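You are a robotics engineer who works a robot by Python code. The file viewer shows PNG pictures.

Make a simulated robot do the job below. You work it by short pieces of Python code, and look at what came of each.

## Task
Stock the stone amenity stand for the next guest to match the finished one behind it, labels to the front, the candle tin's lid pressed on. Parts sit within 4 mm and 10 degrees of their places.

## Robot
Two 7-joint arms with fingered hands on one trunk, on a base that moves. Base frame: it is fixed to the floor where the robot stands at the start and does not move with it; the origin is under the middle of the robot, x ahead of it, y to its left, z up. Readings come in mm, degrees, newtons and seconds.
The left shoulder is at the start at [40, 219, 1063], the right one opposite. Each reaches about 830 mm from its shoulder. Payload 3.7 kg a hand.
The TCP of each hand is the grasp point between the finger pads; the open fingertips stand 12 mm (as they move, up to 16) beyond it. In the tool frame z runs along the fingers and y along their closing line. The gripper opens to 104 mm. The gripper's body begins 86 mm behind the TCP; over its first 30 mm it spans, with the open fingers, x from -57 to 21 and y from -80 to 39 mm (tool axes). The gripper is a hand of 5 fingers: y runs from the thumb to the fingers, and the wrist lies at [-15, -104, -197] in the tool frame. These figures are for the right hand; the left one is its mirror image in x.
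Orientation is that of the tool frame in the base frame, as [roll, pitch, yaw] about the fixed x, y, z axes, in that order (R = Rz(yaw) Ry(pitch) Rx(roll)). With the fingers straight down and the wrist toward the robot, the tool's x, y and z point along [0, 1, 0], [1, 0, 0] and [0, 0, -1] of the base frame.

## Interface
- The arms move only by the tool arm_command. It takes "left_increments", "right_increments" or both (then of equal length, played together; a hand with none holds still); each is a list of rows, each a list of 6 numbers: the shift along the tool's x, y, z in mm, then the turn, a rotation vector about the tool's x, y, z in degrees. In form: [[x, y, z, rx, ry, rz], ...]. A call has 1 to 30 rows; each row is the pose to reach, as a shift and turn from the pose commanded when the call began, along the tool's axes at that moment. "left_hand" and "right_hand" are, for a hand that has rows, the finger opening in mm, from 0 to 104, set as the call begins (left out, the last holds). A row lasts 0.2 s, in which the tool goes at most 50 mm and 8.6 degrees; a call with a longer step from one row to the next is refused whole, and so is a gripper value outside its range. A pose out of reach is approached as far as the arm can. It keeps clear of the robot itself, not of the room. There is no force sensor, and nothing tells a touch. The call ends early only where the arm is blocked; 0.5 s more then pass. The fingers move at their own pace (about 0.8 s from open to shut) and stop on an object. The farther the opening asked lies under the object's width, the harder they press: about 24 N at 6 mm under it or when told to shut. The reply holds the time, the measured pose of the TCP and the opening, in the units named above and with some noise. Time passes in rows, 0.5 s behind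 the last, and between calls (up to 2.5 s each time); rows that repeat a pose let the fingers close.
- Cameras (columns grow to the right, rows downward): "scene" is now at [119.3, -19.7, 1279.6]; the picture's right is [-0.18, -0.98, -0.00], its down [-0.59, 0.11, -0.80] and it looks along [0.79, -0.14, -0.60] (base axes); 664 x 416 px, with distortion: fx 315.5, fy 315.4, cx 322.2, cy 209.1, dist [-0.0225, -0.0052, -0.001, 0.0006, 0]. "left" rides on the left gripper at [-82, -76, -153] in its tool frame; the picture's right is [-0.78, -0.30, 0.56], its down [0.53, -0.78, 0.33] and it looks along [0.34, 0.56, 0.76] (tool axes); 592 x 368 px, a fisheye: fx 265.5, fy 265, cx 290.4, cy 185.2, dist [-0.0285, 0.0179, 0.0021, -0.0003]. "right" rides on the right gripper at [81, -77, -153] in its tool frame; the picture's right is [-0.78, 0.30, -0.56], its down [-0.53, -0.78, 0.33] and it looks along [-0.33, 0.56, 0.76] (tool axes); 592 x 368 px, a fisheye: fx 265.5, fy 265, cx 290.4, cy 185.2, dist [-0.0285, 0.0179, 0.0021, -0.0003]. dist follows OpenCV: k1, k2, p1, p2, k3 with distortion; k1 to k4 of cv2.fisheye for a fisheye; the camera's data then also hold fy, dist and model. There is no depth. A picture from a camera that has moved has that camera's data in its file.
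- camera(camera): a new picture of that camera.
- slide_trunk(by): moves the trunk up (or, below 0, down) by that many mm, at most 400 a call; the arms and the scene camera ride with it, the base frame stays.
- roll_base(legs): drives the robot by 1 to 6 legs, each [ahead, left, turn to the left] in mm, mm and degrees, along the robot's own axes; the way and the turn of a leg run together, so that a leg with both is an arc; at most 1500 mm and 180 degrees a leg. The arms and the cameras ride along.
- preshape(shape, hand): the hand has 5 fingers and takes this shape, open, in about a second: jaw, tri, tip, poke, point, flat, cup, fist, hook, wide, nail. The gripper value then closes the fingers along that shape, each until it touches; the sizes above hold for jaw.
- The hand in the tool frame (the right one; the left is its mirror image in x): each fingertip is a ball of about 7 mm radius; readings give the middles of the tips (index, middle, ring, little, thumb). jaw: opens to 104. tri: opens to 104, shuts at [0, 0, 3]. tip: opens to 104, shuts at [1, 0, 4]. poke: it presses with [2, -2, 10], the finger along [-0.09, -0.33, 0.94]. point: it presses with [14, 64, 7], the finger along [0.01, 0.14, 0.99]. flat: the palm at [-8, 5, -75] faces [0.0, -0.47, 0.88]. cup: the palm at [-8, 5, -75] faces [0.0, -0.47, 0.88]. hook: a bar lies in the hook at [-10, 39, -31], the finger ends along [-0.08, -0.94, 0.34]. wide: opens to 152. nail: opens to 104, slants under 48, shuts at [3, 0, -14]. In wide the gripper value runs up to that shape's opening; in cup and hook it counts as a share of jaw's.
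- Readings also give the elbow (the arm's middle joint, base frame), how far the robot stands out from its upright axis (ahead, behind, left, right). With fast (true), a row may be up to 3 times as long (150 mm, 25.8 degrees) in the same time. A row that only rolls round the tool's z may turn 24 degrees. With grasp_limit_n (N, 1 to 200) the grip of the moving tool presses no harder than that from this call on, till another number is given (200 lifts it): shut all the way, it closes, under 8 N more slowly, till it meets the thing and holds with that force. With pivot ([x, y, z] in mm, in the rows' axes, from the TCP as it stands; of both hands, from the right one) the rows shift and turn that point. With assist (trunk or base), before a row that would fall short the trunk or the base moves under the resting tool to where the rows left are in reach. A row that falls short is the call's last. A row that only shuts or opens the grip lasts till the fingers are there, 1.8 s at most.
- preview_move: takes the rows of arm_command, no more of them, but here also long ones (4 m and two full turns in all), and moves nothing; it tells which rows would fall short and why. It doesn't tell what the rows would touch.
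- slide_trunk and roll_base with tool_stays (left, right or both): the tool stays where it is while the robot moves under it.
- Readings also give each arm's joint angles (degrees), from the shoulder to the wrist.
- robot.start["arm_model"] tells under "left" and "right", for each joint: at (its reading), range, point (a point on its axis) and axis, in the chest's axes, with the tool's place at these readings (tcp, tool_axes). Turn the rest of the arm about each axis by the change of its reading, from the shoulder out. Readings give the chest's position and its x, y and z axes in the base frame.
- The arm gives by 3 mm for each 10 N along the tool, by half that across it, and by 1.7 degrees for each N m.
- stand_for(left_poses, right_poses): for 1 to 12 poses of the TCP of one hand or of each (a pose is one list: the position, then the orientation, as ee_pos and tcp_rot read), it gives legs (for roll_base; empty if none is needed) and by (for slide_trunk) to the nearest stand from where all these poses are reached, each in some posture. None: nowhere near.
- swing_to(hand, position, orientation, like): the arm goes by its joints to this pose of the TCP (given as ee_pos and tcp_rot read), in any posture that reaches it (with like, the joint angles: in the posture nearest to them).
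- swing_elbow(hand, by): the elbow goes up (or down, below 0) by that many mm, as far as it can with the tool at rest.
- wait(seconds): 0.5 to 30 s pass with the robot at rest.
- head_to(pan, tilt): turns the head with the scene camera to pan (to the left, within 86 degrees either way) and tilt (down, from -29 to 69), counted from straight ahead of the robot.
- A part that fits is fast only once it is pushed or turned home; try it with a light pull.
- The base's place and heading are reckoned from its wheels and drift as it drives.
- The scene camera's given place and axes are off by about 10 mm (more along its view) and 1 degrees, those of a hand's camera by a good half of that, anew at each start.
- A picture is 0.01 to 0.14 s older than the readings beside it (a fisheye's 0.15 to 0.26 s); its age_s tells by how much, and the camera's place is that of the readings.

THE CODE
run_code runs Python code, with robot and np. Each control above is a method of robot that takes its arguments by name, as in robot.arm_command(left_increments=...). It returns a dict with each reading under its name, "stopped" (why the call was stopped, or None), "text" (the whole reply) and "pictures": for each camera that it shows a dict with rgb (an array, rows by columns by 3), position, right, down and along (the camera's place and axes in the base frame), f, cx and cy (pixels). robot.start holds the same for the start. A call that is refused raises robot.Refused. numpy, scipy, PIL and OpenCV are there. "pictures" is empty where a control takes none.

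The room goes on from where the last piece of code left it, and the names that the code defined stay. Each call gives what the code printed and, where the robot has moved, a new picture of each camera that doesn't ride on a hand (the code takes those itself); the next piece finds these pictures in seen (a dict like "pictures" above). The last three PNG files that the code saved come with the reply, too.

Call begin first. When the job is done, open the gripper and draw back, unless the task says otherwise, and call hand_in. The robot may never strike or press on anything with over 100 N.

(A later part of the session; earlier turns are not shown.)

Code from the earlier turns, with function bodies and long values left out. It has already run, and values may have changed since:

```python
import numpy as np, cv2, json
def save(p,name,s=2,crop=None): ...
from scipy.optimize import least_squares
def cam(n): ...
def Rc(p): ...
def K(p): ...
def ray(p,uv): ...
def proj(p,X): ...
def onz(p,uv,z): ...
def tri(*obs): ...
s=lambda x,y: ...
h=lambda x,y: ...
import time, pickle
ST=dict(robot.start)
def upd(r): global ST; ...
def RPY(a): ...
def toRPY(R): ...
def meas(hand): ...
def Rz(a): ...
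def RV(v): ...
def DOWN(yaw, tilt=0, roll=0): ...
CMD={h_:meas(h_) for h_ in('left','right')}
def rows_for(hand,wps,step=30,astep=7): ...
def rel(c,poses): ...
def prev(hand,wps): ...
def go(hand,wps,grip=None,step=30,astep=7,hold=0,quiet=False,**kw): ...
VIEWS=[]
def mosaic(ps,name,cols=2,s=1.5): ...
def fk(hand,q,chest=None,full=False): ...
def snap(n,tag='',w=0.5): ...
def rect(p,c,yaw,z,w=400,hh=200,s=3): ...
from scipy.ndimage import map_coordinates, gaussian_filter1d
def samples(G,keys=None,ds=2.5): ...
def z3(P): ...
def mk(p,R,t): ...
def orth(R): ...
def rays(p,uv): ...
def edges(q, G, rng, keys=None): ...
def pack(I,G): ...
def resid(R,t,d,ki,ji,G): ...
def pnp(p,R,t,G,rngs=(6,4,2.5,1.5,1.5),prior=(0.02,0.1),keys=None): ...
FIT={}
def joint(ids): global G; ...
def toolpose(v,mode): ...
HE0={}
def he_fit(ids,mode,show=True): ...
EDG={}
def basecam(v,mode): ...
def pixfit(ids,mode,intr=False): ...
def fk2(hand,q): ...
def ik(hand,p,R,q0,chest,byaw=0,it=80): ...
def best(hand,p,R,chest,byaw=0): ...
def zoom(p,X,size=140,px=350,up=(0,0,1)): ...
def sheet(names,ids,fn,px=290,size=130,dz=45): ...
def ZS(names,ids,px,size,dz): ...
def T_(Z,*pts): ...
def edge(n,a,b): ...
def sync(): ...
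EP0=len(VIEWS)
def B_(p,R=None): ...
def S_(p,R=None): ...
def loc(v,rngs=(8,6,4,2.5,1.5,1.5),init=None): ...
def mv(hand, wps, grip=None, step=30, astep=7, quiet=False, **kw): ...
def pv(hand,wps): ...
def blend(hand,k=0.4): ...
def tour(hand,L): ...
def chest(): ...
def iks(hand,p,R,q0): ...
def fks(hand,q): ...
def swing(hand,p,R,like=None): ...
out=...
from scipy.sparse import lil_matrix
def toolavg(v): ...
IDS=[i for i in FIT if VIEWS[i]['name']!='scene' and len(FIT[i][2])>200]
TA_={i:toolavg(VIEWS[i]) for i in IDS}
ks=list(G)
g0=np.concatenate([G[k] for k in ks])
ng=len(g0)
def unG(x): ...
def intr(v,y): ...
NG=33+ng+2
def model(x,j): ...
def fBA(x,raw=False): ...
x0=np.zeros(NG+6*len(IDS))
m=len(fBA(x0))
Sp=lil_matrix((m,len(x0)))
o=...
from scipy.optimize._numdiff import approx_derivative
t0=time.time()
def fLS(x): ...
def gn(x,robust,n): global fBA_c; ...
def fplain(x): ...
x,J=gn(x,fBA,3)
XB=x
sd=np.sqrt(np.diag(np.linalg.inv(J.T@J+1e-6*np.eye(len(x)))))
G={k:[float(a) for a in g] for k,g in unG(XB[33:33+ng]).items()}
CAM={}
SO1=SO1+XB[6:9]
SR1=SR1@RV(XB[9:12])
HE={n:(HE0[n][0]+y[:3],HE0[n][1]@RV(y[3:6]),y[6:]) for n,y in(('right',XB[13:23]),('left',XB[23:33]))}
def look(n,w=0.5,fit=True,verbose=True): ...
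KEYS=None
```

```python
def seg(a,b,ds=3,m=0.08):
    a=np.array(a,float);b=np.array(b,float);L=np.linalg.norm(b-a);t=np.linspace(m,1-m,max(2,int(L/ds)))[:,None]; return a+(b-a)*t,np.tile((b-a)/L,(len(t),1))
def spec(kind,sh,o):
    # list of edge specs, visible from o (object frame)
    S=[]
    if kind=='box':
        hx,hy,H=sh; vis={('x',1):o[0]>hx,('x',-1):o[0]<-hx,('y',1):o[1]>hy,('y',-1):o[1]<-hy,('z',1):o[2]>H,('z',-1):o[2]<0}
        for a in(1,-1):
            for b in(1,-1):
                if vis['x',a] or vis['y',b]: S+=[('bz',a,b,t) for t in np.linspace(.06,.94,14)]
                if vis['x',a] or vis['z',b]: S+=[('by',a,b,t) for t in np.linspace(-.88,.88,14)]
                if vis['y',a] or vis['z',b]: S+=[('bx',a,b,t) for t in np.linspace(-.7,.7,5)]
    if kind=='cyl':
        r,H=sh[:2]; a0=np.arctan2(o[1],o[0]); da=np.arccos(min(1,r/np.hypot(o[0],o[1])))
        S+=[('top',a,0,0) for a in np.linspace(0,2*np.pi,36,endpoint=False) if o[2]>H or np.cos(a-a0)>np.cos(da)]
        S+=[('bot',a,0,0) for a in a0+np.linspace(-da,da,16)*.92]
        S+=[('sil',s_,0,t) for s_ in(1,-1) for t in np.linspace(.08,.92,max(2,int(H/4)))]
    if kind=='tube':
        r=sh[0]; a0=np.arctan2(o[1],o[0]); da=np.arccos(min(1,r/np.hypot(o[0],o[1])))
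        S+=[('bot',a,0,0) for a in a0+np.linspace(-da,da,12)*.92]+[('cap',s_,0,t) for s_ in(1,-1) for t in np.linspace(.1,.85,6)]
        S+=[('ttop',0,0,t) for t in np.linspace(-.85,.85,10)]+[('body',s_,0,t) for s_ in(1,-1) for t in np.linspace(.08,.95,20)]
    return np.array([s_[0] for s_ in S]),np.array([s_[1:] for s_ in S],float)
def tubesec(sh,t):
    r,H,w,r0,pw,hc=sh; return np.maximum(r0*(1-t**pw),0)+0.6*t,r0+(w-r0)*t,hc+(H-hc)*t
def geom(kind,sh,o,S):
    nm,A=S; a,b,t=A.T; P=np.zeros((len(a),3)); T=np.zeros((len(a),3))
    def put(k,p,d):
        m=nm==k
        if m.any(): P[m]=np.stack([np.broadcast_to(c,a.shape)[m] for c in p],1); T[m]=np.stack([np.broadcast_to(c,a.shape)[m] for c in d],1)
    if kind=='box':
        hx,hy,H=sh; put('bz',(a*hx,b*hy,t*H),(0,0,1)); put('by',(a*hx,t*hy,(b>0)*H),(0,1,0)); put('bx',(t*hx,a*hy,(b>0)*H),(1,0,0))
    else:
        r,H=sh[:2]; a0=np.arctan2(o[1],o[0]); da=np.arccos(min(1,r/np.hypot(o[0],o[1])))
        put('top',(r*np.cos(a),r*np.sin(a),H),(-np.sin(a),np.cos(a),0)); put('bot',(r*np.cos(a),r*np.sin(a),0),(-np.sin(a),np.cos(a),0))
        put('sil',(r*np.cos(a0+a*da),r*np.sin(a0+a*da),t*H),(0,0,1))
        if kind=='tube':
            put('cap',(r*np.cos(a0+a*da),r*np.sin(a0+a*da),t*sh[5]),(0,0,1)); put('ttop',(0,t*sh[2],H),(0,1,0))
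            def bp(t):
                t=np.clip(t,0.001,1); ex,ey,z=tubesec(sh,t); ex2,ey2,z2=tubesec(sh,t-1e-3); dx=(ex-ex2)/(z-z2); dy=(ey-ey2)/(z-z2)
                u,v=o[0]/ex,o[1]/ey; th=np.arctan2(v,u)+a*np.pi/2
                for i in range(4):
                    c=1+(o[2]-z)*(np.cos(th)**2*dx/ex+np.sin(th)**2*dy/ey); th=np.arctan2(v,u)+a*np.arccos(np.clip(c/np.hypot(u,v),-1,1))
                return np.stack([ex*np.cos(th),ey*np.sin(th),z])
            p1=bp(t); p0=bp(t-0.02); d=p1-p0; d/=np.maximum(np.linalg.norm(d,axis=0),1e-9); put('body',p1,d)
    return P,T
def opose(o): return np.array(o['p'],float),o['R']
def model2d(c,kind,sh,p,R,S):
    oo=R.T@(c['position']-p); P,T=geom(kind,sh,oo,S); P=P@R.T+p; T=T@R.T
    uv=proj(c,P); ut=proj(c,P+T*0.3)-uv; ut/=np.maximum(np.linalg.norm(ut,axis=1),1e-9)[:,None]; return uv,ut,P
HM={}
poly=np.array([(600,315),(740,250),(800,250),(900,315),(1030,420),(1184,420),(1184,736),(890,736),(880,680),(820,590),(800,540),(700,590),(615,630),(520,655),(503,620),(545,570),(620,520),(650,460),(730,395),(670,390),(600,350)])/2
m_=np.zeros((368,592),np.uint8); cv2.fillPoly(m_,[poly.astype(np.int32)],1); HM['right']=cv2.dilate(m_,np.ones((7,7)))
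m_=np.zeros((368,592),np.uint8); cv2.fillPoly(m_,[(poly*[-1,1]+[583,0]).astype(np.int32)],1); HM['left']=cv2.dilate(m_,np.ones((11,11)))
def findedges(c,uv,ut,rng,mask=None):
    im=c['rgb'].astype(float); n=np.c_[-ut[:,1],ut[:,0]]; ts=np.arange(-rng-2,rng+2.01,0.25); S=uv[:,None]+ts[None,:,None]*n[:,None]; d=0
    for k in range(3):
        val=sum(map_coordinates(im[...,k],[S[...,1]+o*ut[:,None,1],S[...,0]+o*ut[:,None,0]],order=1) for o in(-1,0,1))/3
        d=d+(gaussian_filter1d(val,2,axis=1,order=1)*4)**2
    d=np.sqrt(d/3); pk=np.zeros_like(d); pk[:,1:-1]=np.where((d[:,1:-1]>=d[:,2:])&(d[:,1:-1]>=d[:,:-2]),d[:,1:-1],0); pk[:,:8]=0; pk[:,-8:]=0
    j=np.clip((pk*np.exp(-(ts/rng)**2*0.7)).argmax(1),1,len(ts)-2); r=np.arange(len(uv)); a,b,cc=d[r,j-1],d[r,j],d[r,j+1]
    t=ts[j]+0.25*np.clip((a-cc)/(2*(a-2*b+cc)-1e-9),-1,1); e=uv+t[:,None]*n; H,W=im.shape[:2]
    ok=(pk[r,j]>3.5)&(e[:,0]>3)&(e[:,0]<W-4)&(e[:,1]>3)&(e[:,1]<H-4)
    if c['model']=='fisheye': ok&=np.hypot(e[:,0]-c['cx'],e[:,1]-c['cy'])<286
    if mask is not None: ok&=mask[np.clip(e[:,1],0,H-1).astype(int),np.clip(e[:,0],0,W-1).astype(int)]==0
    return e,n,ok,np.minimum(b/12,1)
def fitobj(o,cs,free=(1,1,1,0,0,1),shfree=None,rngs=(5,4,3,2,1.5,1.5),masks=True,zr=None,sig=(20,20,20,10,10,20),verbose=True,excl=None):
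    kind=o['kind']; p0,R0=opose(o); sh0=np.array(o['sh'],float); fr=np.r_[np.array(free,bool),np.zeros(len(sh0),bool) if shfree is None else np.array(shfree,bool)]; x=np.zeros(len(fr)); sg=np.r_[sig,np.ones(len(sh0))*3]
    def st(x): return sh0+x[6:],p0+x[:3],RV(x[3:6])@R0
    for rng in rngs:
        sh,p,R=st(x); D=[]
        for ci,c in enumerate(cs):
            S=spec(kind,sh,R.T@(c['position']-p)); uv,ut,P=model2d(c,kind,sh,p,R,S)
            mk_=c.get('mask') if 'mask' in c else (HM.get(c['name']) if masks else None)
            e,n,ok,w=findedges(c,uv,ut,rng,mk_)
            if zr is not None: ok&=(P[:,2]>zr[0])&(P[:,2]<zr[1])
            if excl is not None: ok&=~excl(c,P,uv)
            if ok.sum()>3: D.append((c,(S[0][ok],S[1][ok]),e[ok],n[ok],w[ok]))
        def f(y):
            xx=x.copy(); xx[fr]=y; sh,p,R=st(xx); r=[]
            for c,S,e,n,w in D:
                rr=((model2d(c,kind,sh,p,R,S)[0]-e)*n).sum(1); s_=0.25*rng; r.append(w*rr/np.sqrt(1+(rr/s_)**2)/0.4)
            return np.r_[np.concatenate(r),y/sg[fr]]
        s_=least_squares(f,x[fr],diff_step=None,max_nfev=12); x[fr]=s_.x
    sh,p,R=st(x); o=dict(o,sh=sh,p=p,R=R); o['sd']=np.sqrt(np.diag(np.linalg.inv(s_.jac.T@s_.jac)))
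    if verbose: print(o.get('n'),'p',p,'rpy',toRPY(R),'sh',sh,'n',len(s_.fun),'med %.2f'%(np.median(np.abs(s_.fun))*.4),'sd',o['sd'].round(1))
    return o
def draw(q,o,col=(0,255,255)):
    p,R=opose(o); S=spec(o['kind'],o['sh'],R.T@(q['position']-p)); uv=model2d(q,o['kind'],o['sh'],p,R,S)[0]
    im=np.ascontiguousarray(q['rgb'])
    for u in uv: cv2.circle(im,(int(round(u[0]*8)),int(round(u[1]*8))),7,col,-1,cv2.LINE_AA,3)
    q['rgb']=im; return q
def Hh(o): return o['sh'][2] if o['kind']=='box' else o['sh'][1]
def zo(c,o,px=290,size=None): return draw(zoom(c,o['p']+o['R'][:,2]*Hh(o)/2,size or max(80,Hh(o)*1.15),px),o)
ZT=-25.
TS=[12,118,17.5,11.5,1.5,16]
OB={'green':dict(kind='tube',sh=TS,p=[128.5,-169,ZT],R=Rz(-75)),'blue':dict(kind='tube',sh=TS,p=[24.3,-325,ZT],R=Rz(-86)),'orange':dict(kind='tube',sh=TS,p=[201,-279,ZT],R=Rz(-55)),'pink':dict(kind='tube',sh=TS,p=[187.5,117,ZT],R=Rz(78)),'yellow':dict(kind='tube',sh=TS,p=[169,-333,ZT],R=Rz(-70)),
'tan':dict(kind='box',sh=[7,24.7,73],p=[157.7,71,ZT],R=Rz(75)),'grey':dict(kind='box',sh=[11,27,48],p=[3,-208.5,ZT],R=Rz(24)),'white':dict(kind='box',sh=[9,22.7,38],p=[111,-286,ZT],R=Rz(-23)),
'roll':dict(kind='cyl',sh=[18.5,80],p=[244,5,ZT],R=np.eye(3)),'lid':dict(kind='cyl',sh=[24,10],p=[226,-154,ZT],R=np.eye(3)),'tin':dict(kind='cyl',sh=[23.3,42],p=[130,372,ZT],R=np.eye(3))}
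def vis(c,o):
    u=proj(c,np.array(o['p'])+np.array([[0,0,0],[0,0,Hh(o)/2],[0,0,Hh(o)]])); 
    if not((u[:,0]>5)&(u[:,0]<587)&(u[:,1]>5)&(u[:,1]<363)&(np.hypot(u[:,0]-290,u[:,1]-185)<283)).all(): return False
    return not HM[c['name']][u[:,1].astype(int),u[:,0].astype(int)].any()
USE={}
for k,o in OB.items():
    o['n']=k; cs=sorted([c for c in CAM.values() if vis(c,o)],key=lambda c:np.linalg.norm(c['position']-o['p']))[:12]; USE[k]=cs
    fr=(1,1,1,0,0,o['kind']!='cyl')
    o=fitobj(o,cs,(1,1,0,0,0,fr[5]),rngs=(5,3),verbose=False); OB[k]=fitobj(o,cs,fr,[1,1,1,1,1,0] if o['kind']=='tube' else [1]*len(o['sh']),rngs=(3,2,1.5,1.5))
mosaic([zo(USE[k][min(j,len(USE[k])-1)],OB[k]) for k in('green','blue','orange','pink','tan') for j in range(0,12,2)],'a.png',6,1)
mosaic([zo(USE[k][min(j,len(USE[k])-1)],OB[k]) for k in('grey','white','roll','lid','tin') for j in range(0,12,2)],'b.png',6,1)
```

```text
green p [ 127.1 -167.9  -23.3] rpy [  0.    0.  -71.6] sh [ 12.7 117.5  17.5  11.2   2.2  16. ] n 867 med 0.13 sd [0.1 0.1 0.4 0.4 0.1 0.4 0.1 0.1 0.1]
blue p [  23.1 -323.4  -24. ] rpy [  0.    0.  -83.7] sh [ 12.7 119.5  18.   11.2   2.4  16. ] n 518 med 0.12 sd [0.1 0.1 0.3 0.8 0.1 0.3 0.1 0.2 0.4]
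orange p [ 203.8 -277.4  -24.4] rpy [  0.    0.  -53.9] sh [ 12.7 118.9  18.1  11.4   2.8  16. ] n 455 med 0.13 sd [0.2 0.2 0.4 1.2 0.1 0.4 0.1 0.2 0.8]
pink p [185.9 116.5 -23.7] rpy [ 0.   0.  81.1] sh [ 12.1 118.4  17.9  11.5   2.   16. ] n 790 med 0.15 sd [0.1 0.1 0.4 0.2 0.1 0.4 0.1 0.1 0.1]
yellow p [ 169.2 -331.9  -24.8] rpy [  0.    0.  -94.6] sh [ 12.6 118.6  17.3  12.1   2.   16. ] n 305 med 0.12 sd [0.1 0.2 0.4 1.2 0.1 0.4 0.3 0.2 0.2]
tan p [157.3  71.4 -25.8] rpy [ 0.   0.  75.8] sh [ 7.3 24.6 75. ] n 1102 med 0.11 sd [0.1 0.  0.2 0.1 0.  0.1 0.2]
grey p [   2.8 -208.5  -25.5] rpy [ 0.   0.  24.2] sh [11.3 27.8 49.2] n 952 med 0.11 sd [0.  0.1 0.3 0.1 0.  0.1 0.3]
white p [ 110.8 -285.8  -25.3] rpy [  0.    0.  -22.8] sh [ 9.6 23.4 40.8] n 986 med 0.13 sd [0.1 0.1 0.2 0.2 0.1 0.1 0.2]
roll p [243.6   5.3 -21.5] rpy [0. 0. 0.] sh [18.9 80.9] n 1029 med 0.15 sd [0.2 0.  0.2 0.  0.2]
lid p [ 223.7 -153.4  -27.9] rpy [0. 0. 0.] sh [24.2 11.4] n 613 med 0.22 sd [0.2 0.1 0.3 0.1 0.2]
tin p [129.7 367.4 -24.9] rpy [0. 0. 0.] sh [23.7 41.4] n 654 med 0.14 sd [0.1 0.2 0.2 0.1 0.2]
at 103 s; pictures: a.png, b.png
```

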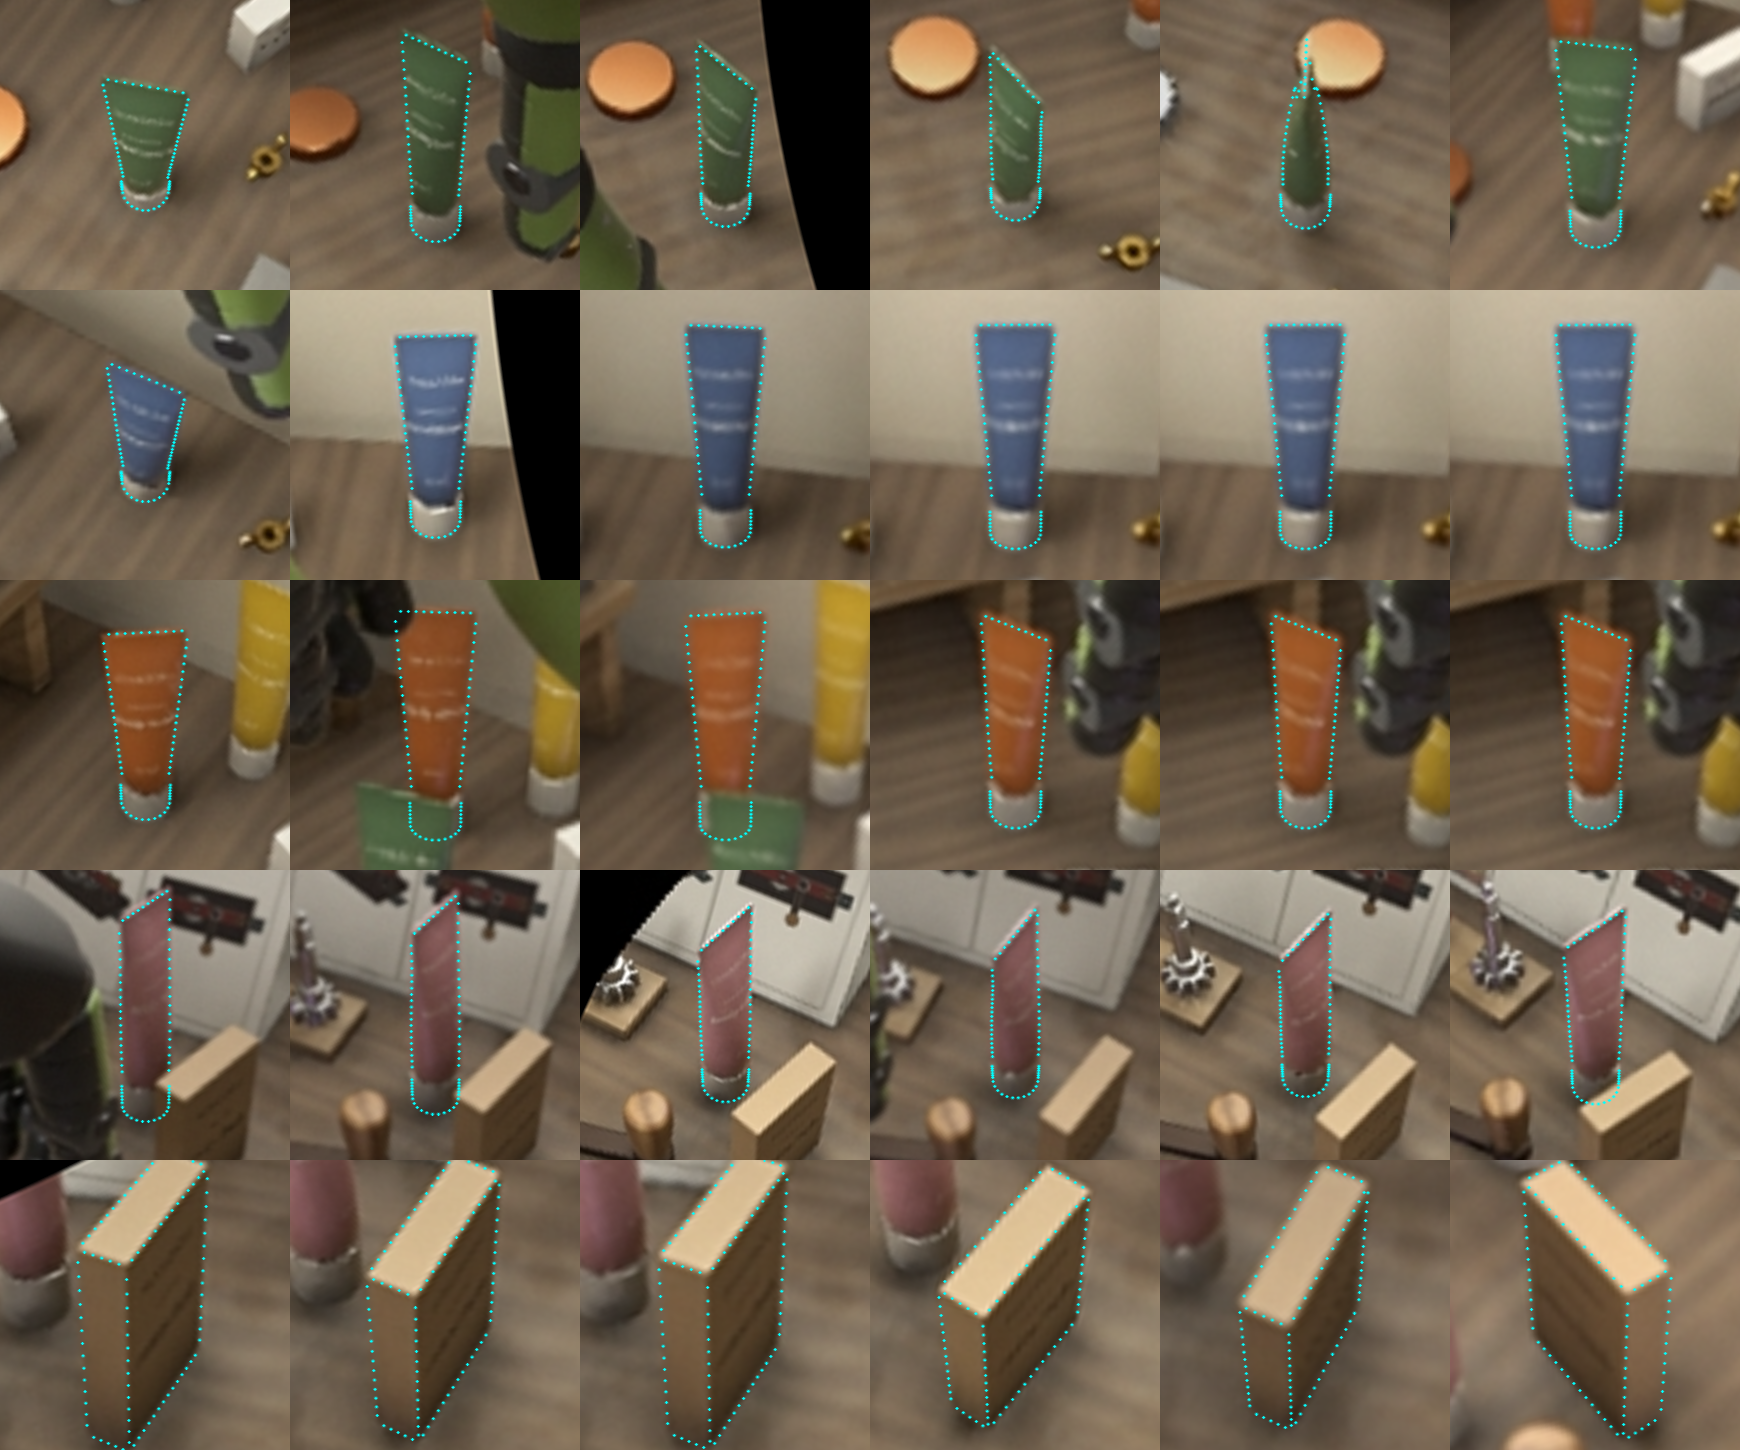

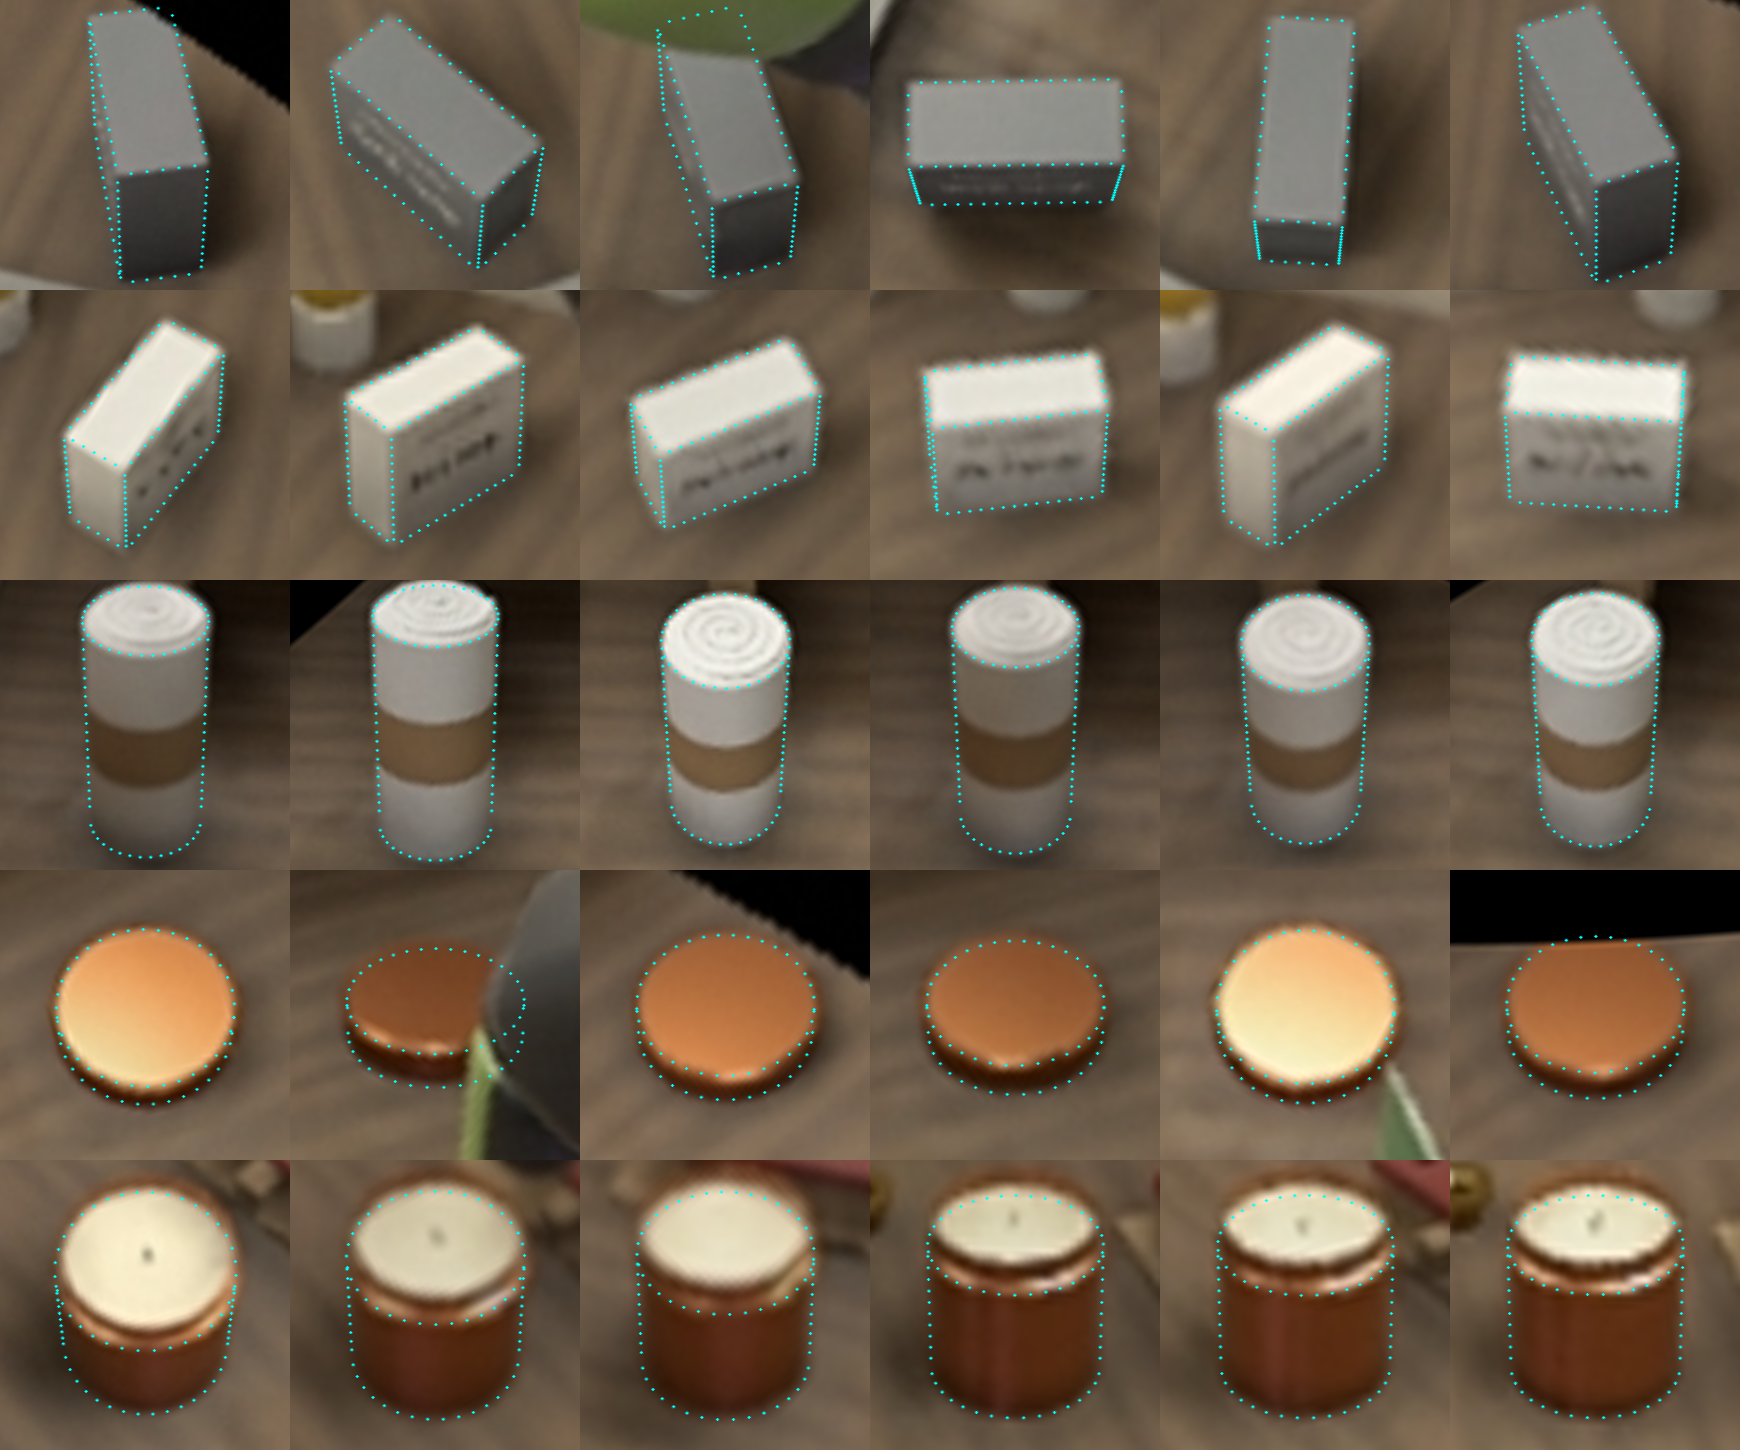

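```python
def grip(hand,w,n=4,**kw):
    r=upd(robot.arm_command(**{hand+'_increments':[[0.]*6]*n,hand+'_hand':float(w)},**kw)); return r
def tips(hand): return np.array(ST[hand+'_fingertips'])
mv('left',[([40,200,200],DOWN(-60,-10,0))])
mv('right',[([30,-70,200],DOWN(0))]); upd(robot.head_to(pan=-5,tilt=50))
out=[];HV={}
for sh in('jaw','tri'):
    upd(robot.preshape(shape=sh,hand='right'))
    for w in(64,36,12):
        grip('right',w); print(sh,w,ST['right_opening'],tips('right').tolist())
        cr=look('right',verbose=False); cl=look('left',w=0,verbose=False); HV[sh,w]=(cl,cr,tips('right'))
        out.append(zoom(cl,cr['tool'][0]+[0,0,60],260,520)); 
mosaic(out,'a.png',3,1); mosaic([HV[k][1] for k in HV],'b.png',3,1)
```

```text
left at [ 42.  201.7 202.2] err [2.  1.7 2.2] [-0.4  0.1  0.2] open 103.7 q [ 85.  64. -92. 114.  97. -39. -16.] el [-216.  539.  407.]
right at [ 32.6 -67.7 198.2] err [ 2.6  2.3 -1.8] [-0.  -0.1  0.1] open 103.8 q [ 87.  42. -93. 126.  48. -85.  87.] el [-119. -374.  410.]
jaw 64 64.4 [[6.1, 38.8, 3.9], [-11.0, 38.8, 4.2], [-26.8, 39.9, 0.0], [-42.0, 40.8, -13.7], [-0.6, -39.0, 3.0]]
jaw 36 35.6 [[5.7, 25.4, 3.6], [-10.8, 25.1, 3.2], [-27.2, 25.2, -0.7], [-41.5, 28.0, -11.8], [0.2, -26.4, 3.4]]
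jaw 12 11.5 [[5.1, 13.8, 4.5], [-10.7, 12.9, 3.9], [-27.7, 14.0, 1.0], [-41.9, 15.2, -12.2], [0.6, -14.5, 3.4]]
tri 64 63.9 [[8.8, 38.2, 4.1], [-8.5, 38.5, 3.6], [-24.9, -6.9, -55.0], [-37.4, -7.8, -62.0], [0.5, -40.0, 2.8]]
tri 36 35.7 [[7.8, 24.7, 3.8], [-8.6, 25.9, 3.9], [-24.9, -6.9, -55.0], [-37.4, -7.8, -62.0], [-1.5, -25.5, 2.5]]
tri 12 10.4 [[9.2, 13.1, 3.6], [-9.3, 12.5, 3.6], [-25.4, -7.0, -56.1], [-37.4, -7.8, -62.0], [-0.6, -14.0, 3.2]]
at 124 s; pictures: scene, a.png, b.png
```

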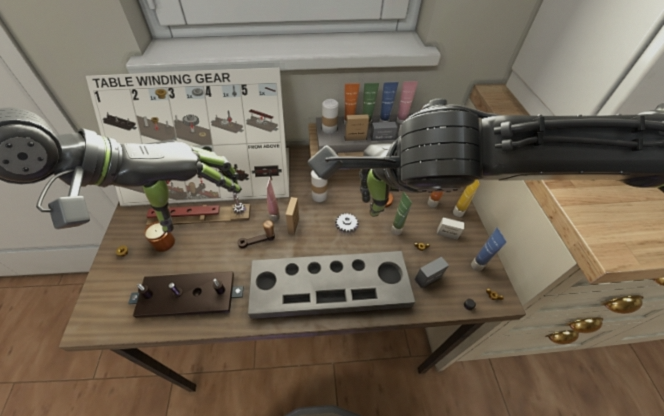

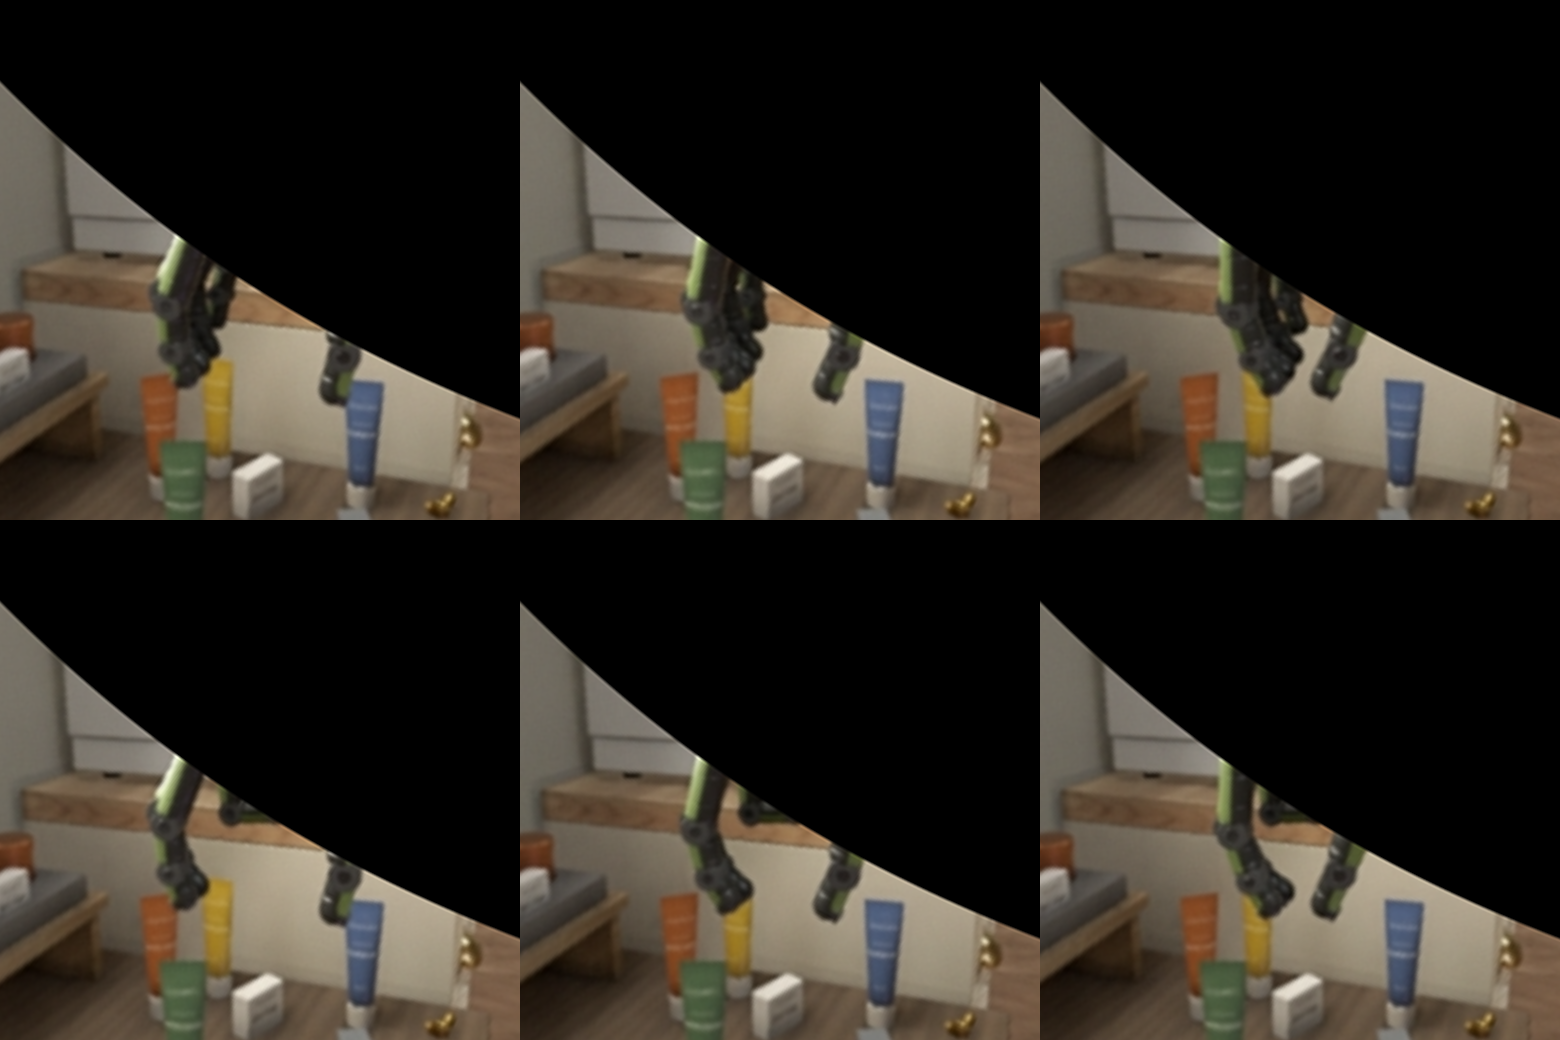

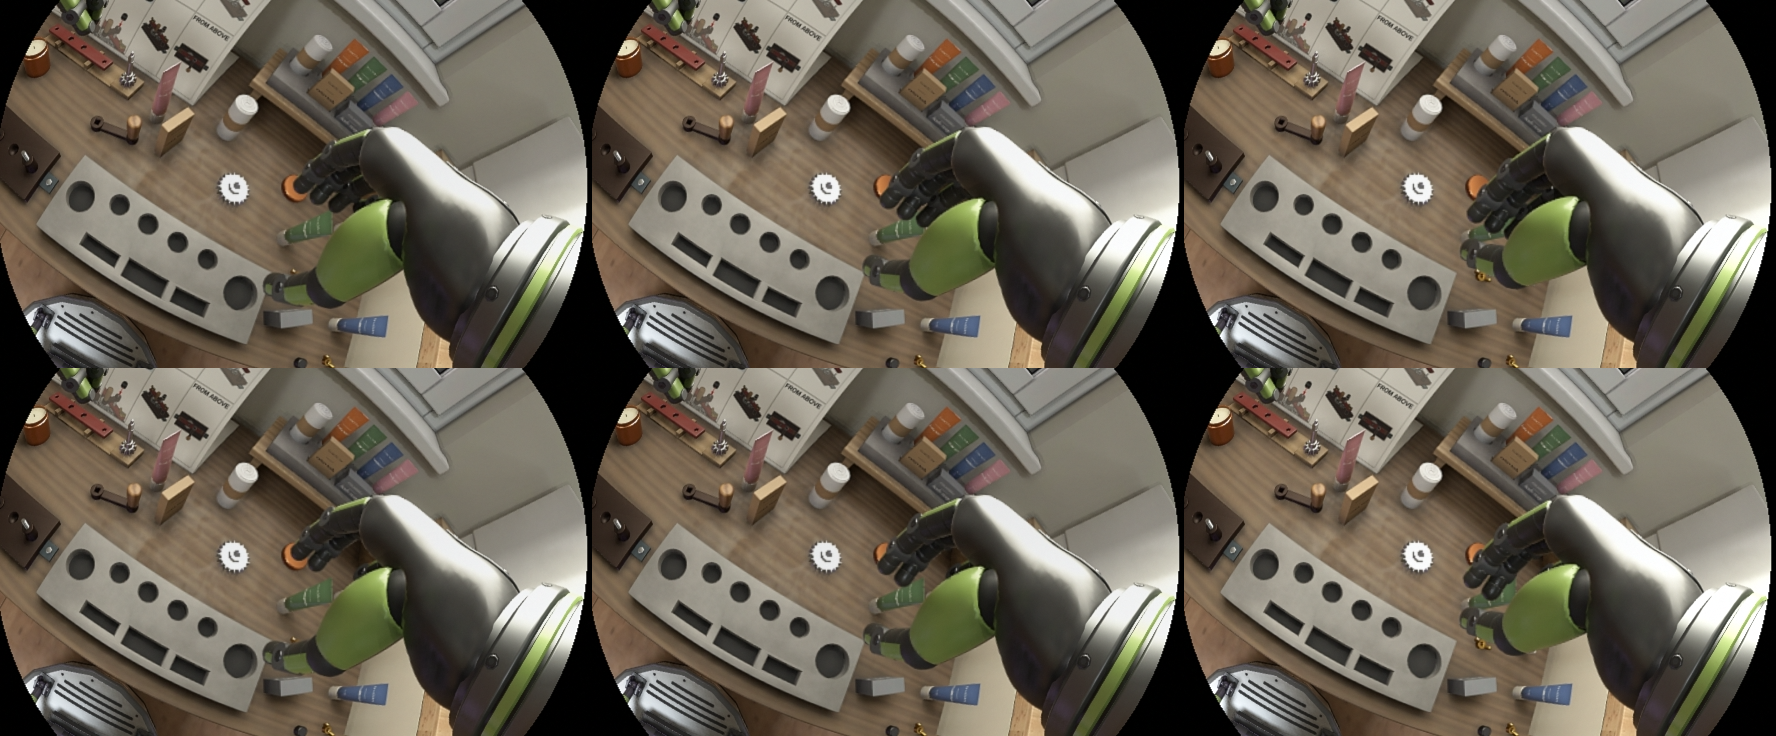

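```python
def depth(k):
    g=G[k]; sc=[]; ds=np.arange(8,25,0.5); tot=np.zeros(len(ds))
    for c in CAM.values():
        o=c['position']; 
        if np.linalg.norm(o-[g[0],g[1],0])>380: continue
        P,N,I=samples(G,[k]); dv=o[:2]-P; ok=(dv*N).sum(1)<-0.8*np.linalg.norm(dv,axis=1)
        P=P[ok];N=N[ok]
        if len(P)<3: continue
        hd=np.linalg.norm(dv[ok],axis=1).mean()/o[2]
        if hd<0.25 or hd*25>2*g[2]*0.8: continue
        u=proj(c,z3(P)); 
        if not((u[:,0]>12)&(u[:,0]<580)&(u[:,1]>12)&(u[:,1]<356)).all() or HM[c['name']][u[:,1].astype(int),u[:,0].astype(int)].any(): continue
        im=c['rgb'].astype(float).mean(2); pr=np.array([map_coordinates(im,proj(c,z3(P)-[0,0,d]).T[::-1],order=1).mean() for d in ds]); tot+=np.abs(np.gradient(pr)); sc.append(ds[4:][np.abs(np.gradient(pr))[4:].argmax()])
    return ds[4:][tot[4:].argmax()],sc
for k in G:
    if k!='out': print(k,depth(k))
Z=[zoom(CAM[i],[370,-130,120],380,800) for i in(9,4,31,16)]
print('shelf FL top',tri((Z[0],(112,688)),(Z[1],(68,616)),(Z[3],(78,632))))
print('shelf FL bot',tri((Z[0],(120,711)),(Z[1],(69,638)),(Z[3],(80,654))))
print('stand FL top',tri((Z[0],(153,609)),(Z[1],(108,553)),(Z[2],(170,597)),(Z[3],(122,558))))
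print('tan top FL',tri((Z[0],(291,421)),(Z[1],(254,409)),(Z[2],(304,406)),(Z[3],(273,390))))
print('orange top L',tri((Z[0],(238,252)),(Z[1],(251,235)),(Z[2],(244,252)),(Z[3],(246,237))))
print('sill',tri((Z[0],(644,130)),(Z[1],(725,152)),(Z[3],(678,158))))
print('tin top',tri((Z[1],(713,367)),(Z[2],(655,332)),(Z[3],(695,356))))
print('roll top',tri((Z[0],(180,358)),(Z[1],(180,327)),(Z[2],(189,353)),(Z[3],(178,330))))
```

```text
roll (np.float64(11.0), [np.float64(10.0), np.float64(10.0), np.float64(10.0), np.float64(19.5), np.float64(17.0), np.float64(10.0), np.float64(20.5), np.float64(20.5), np.float64(11.5), np.float64(13.0), np.float64(11.0), np.float64(11.0), np.float64(11.0), np.float64(11.0), np.float64(11.0), np.float64(11.0), np.float64(11.0), np.float64(11.0), np.float64(11.5), np.float64(11.0), np.float64(13.0)])
t1 (np.float64(10.0), [np.float64(10.0), np.float64(10.0), np.float64(12.0), np.float64(10.0), np.float64(10.0), np.float64(11.0), np.float64(11.5), np.float64(10.5), np.float64(10.0), np.float64(16.5), np.float64(23.5), np.float64(10.0), np.float64(10.0), np.float64(10.0), np.float64(17.0), np.float64(16.0), np.float64(12.0), np.float64(16.5), np.float64(17.5)])
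t2 (np.float64(10.0), [np.float64(10.0), np.float64(10.0), np.float64(10.5), np.float64(12.5), np.float64(10.0), np.float64(10.0), np.float64(10.0), np.float64(10.0), np.float64(14.0)])
t3 (np.float64(10.0), [np.float64(10.0), np.float64(10.0), np.float64(11.0), np.float64(10.0), np.float64(10.0), np.float64(10.0), np.float64(10.0), np.float64(10.0), np.float64(10.0)])
t4 (np.float64(10.0), [np.float64(24.5), np.float64(10.5), np.float64(10.5), np.float64(10.0), np.float64(10.0), np.float64(10.0), np.float64(10.0), np.float64(11.5), np.float64(10.0), np.float64(12.0), np.float64(10.0), np.float64(10.0), np.float64(16.5), np.float64(17.0), np.float64(12.5), np.float64(14.0), np.float64(14.5), np.float64(14.5)])
tin (np.float64(12.0), [np.float64(13.5), np.float64(10.5), np.float64(10.0), np.float64(10.5), np.float64(16.5), np.float64(12.0), np.float64(24.5), np.float64(15.0), np.float64(10.0), np.float64(11.0), np.float64(11.5), np.float64(12.0), np.float64(12.0), np.float64(11.5), np.float64(11.5)])
s1 (np.float64(10.0), [np.float64(24.5), np.float64(11.5), np.float64(10.0), np.float64(24.5), np.float64(10.0), np.float64(10.0), np.float64(10.0), np.float64(10.0), np.float64(11.0), np.float64(10.5)])
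s2 (np.float64(11.0), [np.float64(11.0), np.float64(11.5)])
s3 (np.float64(10.0), [np.float64(11.5), np.float64(10.0), np.float64(13.5), np.float64(10.0), np.float64(10.0), np.float64(24.5)])
shelf FL top (array([298.5,  21.9,  58.8]), array([0.1, 0.2, 0.2]))
shelf FL bot (array([290.4,  20.9,  53.5]), array([0.2, 0.3, 0.5]))
stand FL top (array([306.2,   1.2,  87.5]), array([0.5, 0.1, 0.4, 0.4]))
tan top FL (array([325.6, -65.5, 148.5]), array([0.9, 1.4, 0.6, 0.4]))
orange top L (array([391.6, -63.8, 196.9]), array([0.3, 0.5, 1.1, 0.9]))
sill (array([ 430. , -290.2,  216.3]), array([0.5, 0.4, 0.3]))
tin top (array([ 374.7, -282.1,  128.3]), array([1.3, 1.2, 0.4]))
roll top (array([371. , -30.5, 162.2]), array([0.3, 0.6, 0.7, 1.2]))
at 124 s; pictures: none, as the robot has not moved
```

```python
Z=[zoom(CAM[i],[230,220,60],480,850) for i in(30,22,36,18)]
mosaic(Z,'a.png',2,1)
```

```text
at 124 s; pictures: a.png
```

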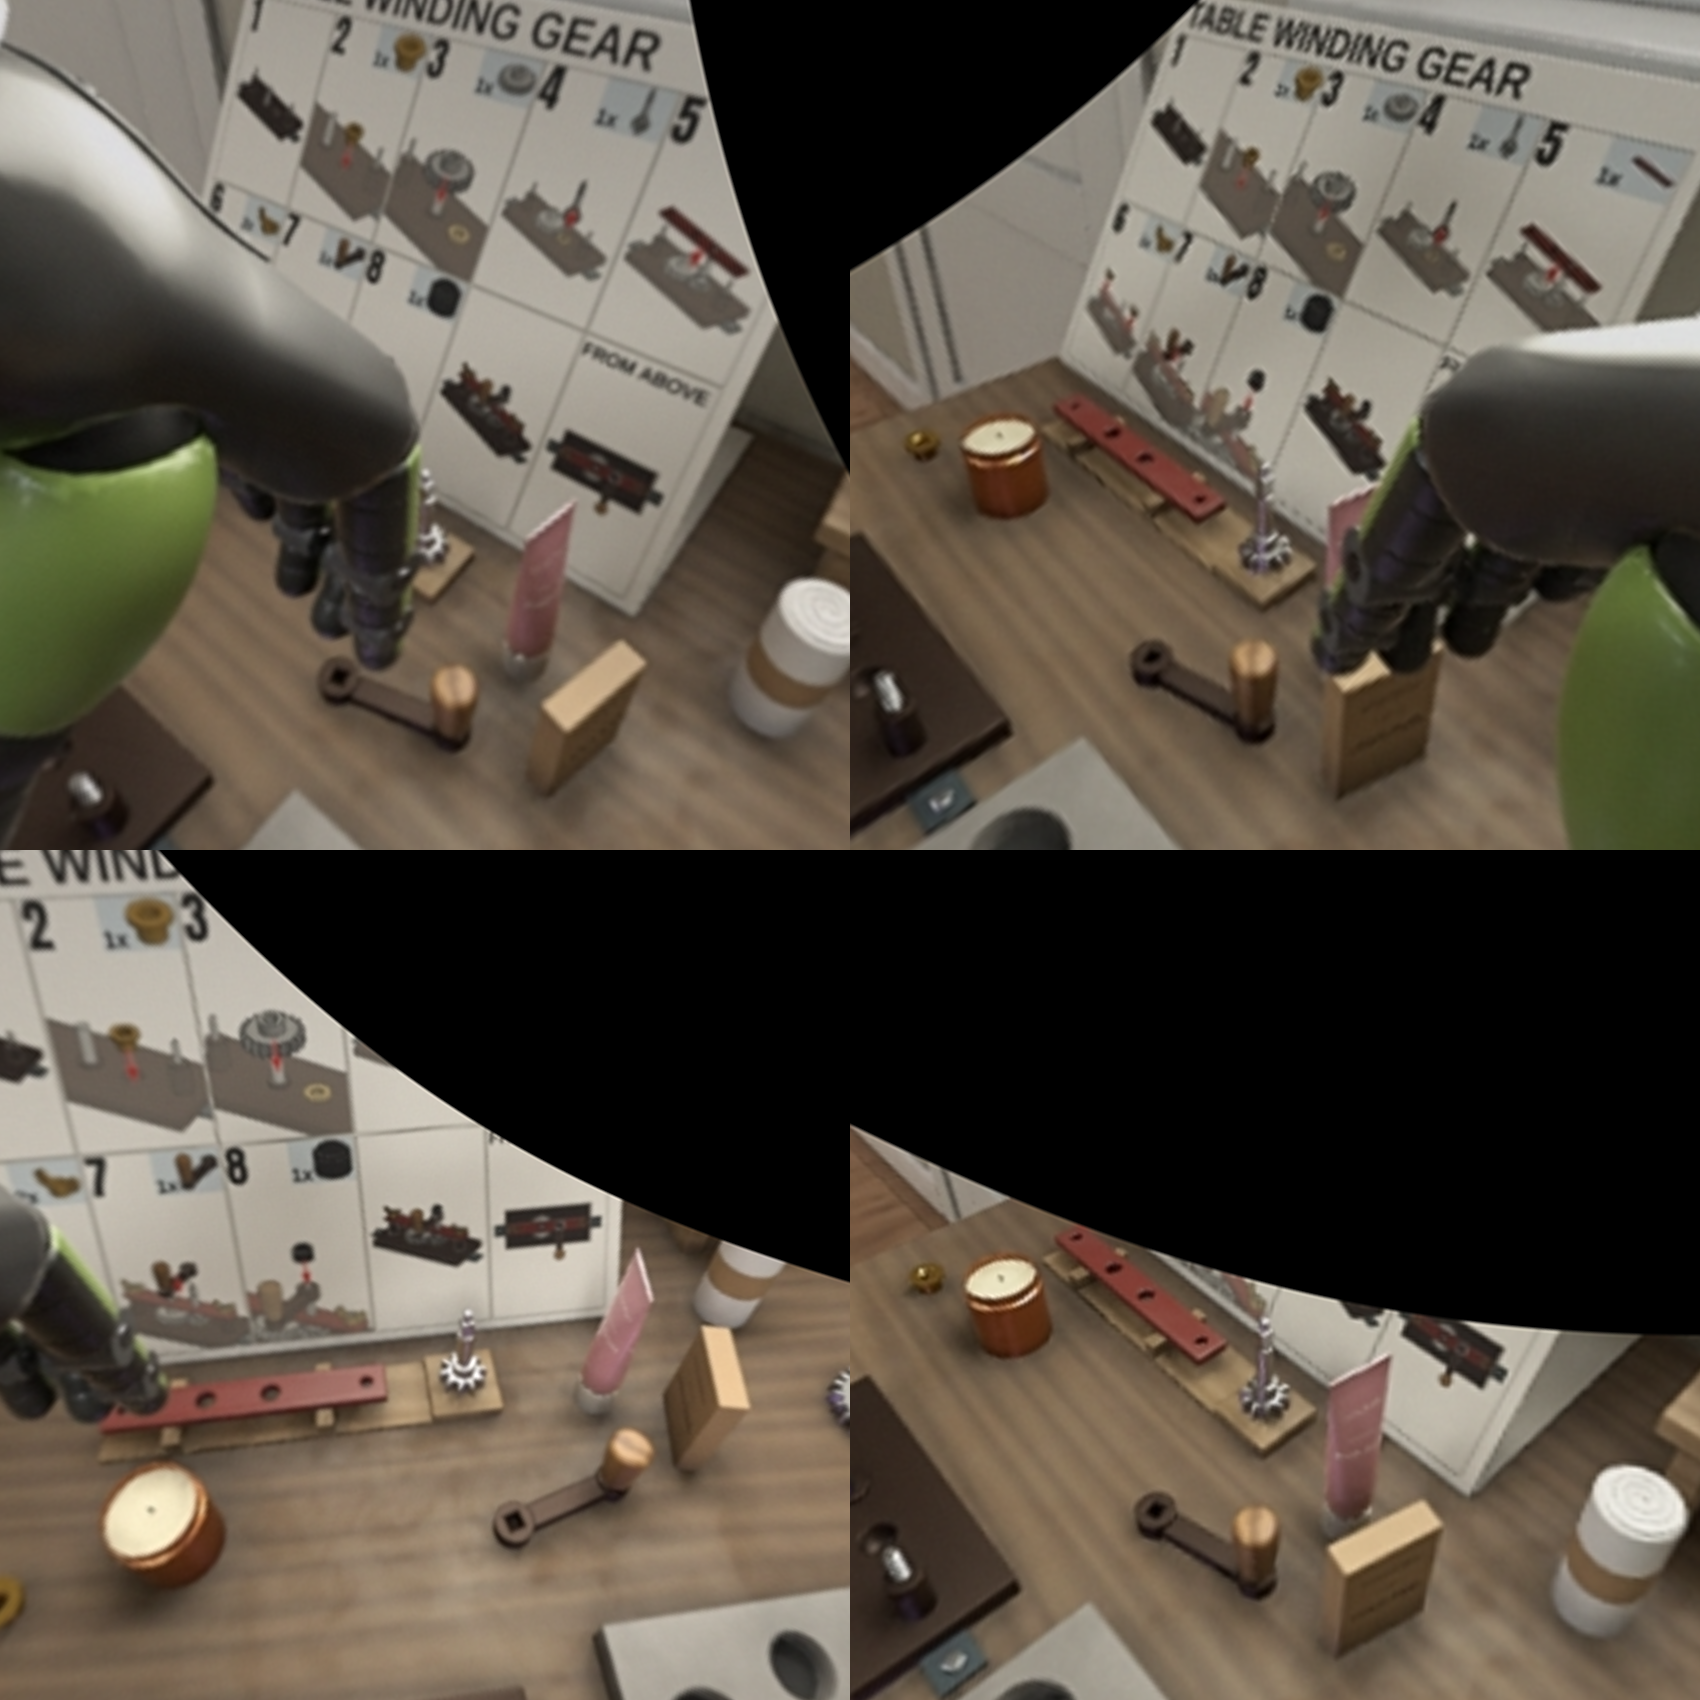

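```python
from scipy.spatial import cKDTree
A=lambda x,y:(Z[int(x//850)+2*int(y//850)],(x%850,y%850))
print('poster BR');pBR=T_(A,(634,614),(1468,1494))
print('poster 3');p3=T_(A,(443,298),(1315,313),(332,1160))
print('poster knob');p4=T_(A,(409,50),(1308,83),(149,918))
print('poster 5');p5=T_(A,(698,259),(1555,273))
print('crank');pc=T_(A,(455,682),(1254,657),(632,1447),(1257,1522))
print('shaft');ps=T_(A,(426,473),(1265,462),(468,1312),(1266,1320))
print('red');T_(A,(1199,499),(367,1381),(1201,1346));T_(A,(1075,405),(1076,1237),(122,1410))
print('gear',tri((CAM[4],h(344,313)),(CAM[1],h(1020,203)),(CAM[3],h(368,231))))
```

```text
poster BR
    [245.1  82.  -17.6] [0.1 0.1]
poster 3
    [306.7 266.6  86.2] [0.7 0.6 0.4]
poster knob
    [374.7 346.9 200.7] [0.6 0.5 0.6]
poster 5
    [340.4 128.5 149. ] [1. 1.]
crank
    [131.3 125.3  24.4] [0.6 0.4 0.9 0.6]
shaft
    [204.2 199.5  56.5] [0.6 1.3 0.6 0.5]
red
    [202.9 258.9  -3.8] [1.5 1.2 2.4]
    [203.  403.5  -2.9] [0.3 0.4 0.1]
gear (array([154.5, -54.7, -10. ]), array([1.3, 1.1, 1.6]))
at 124 s; pictures: none, as the robot has not moved
```

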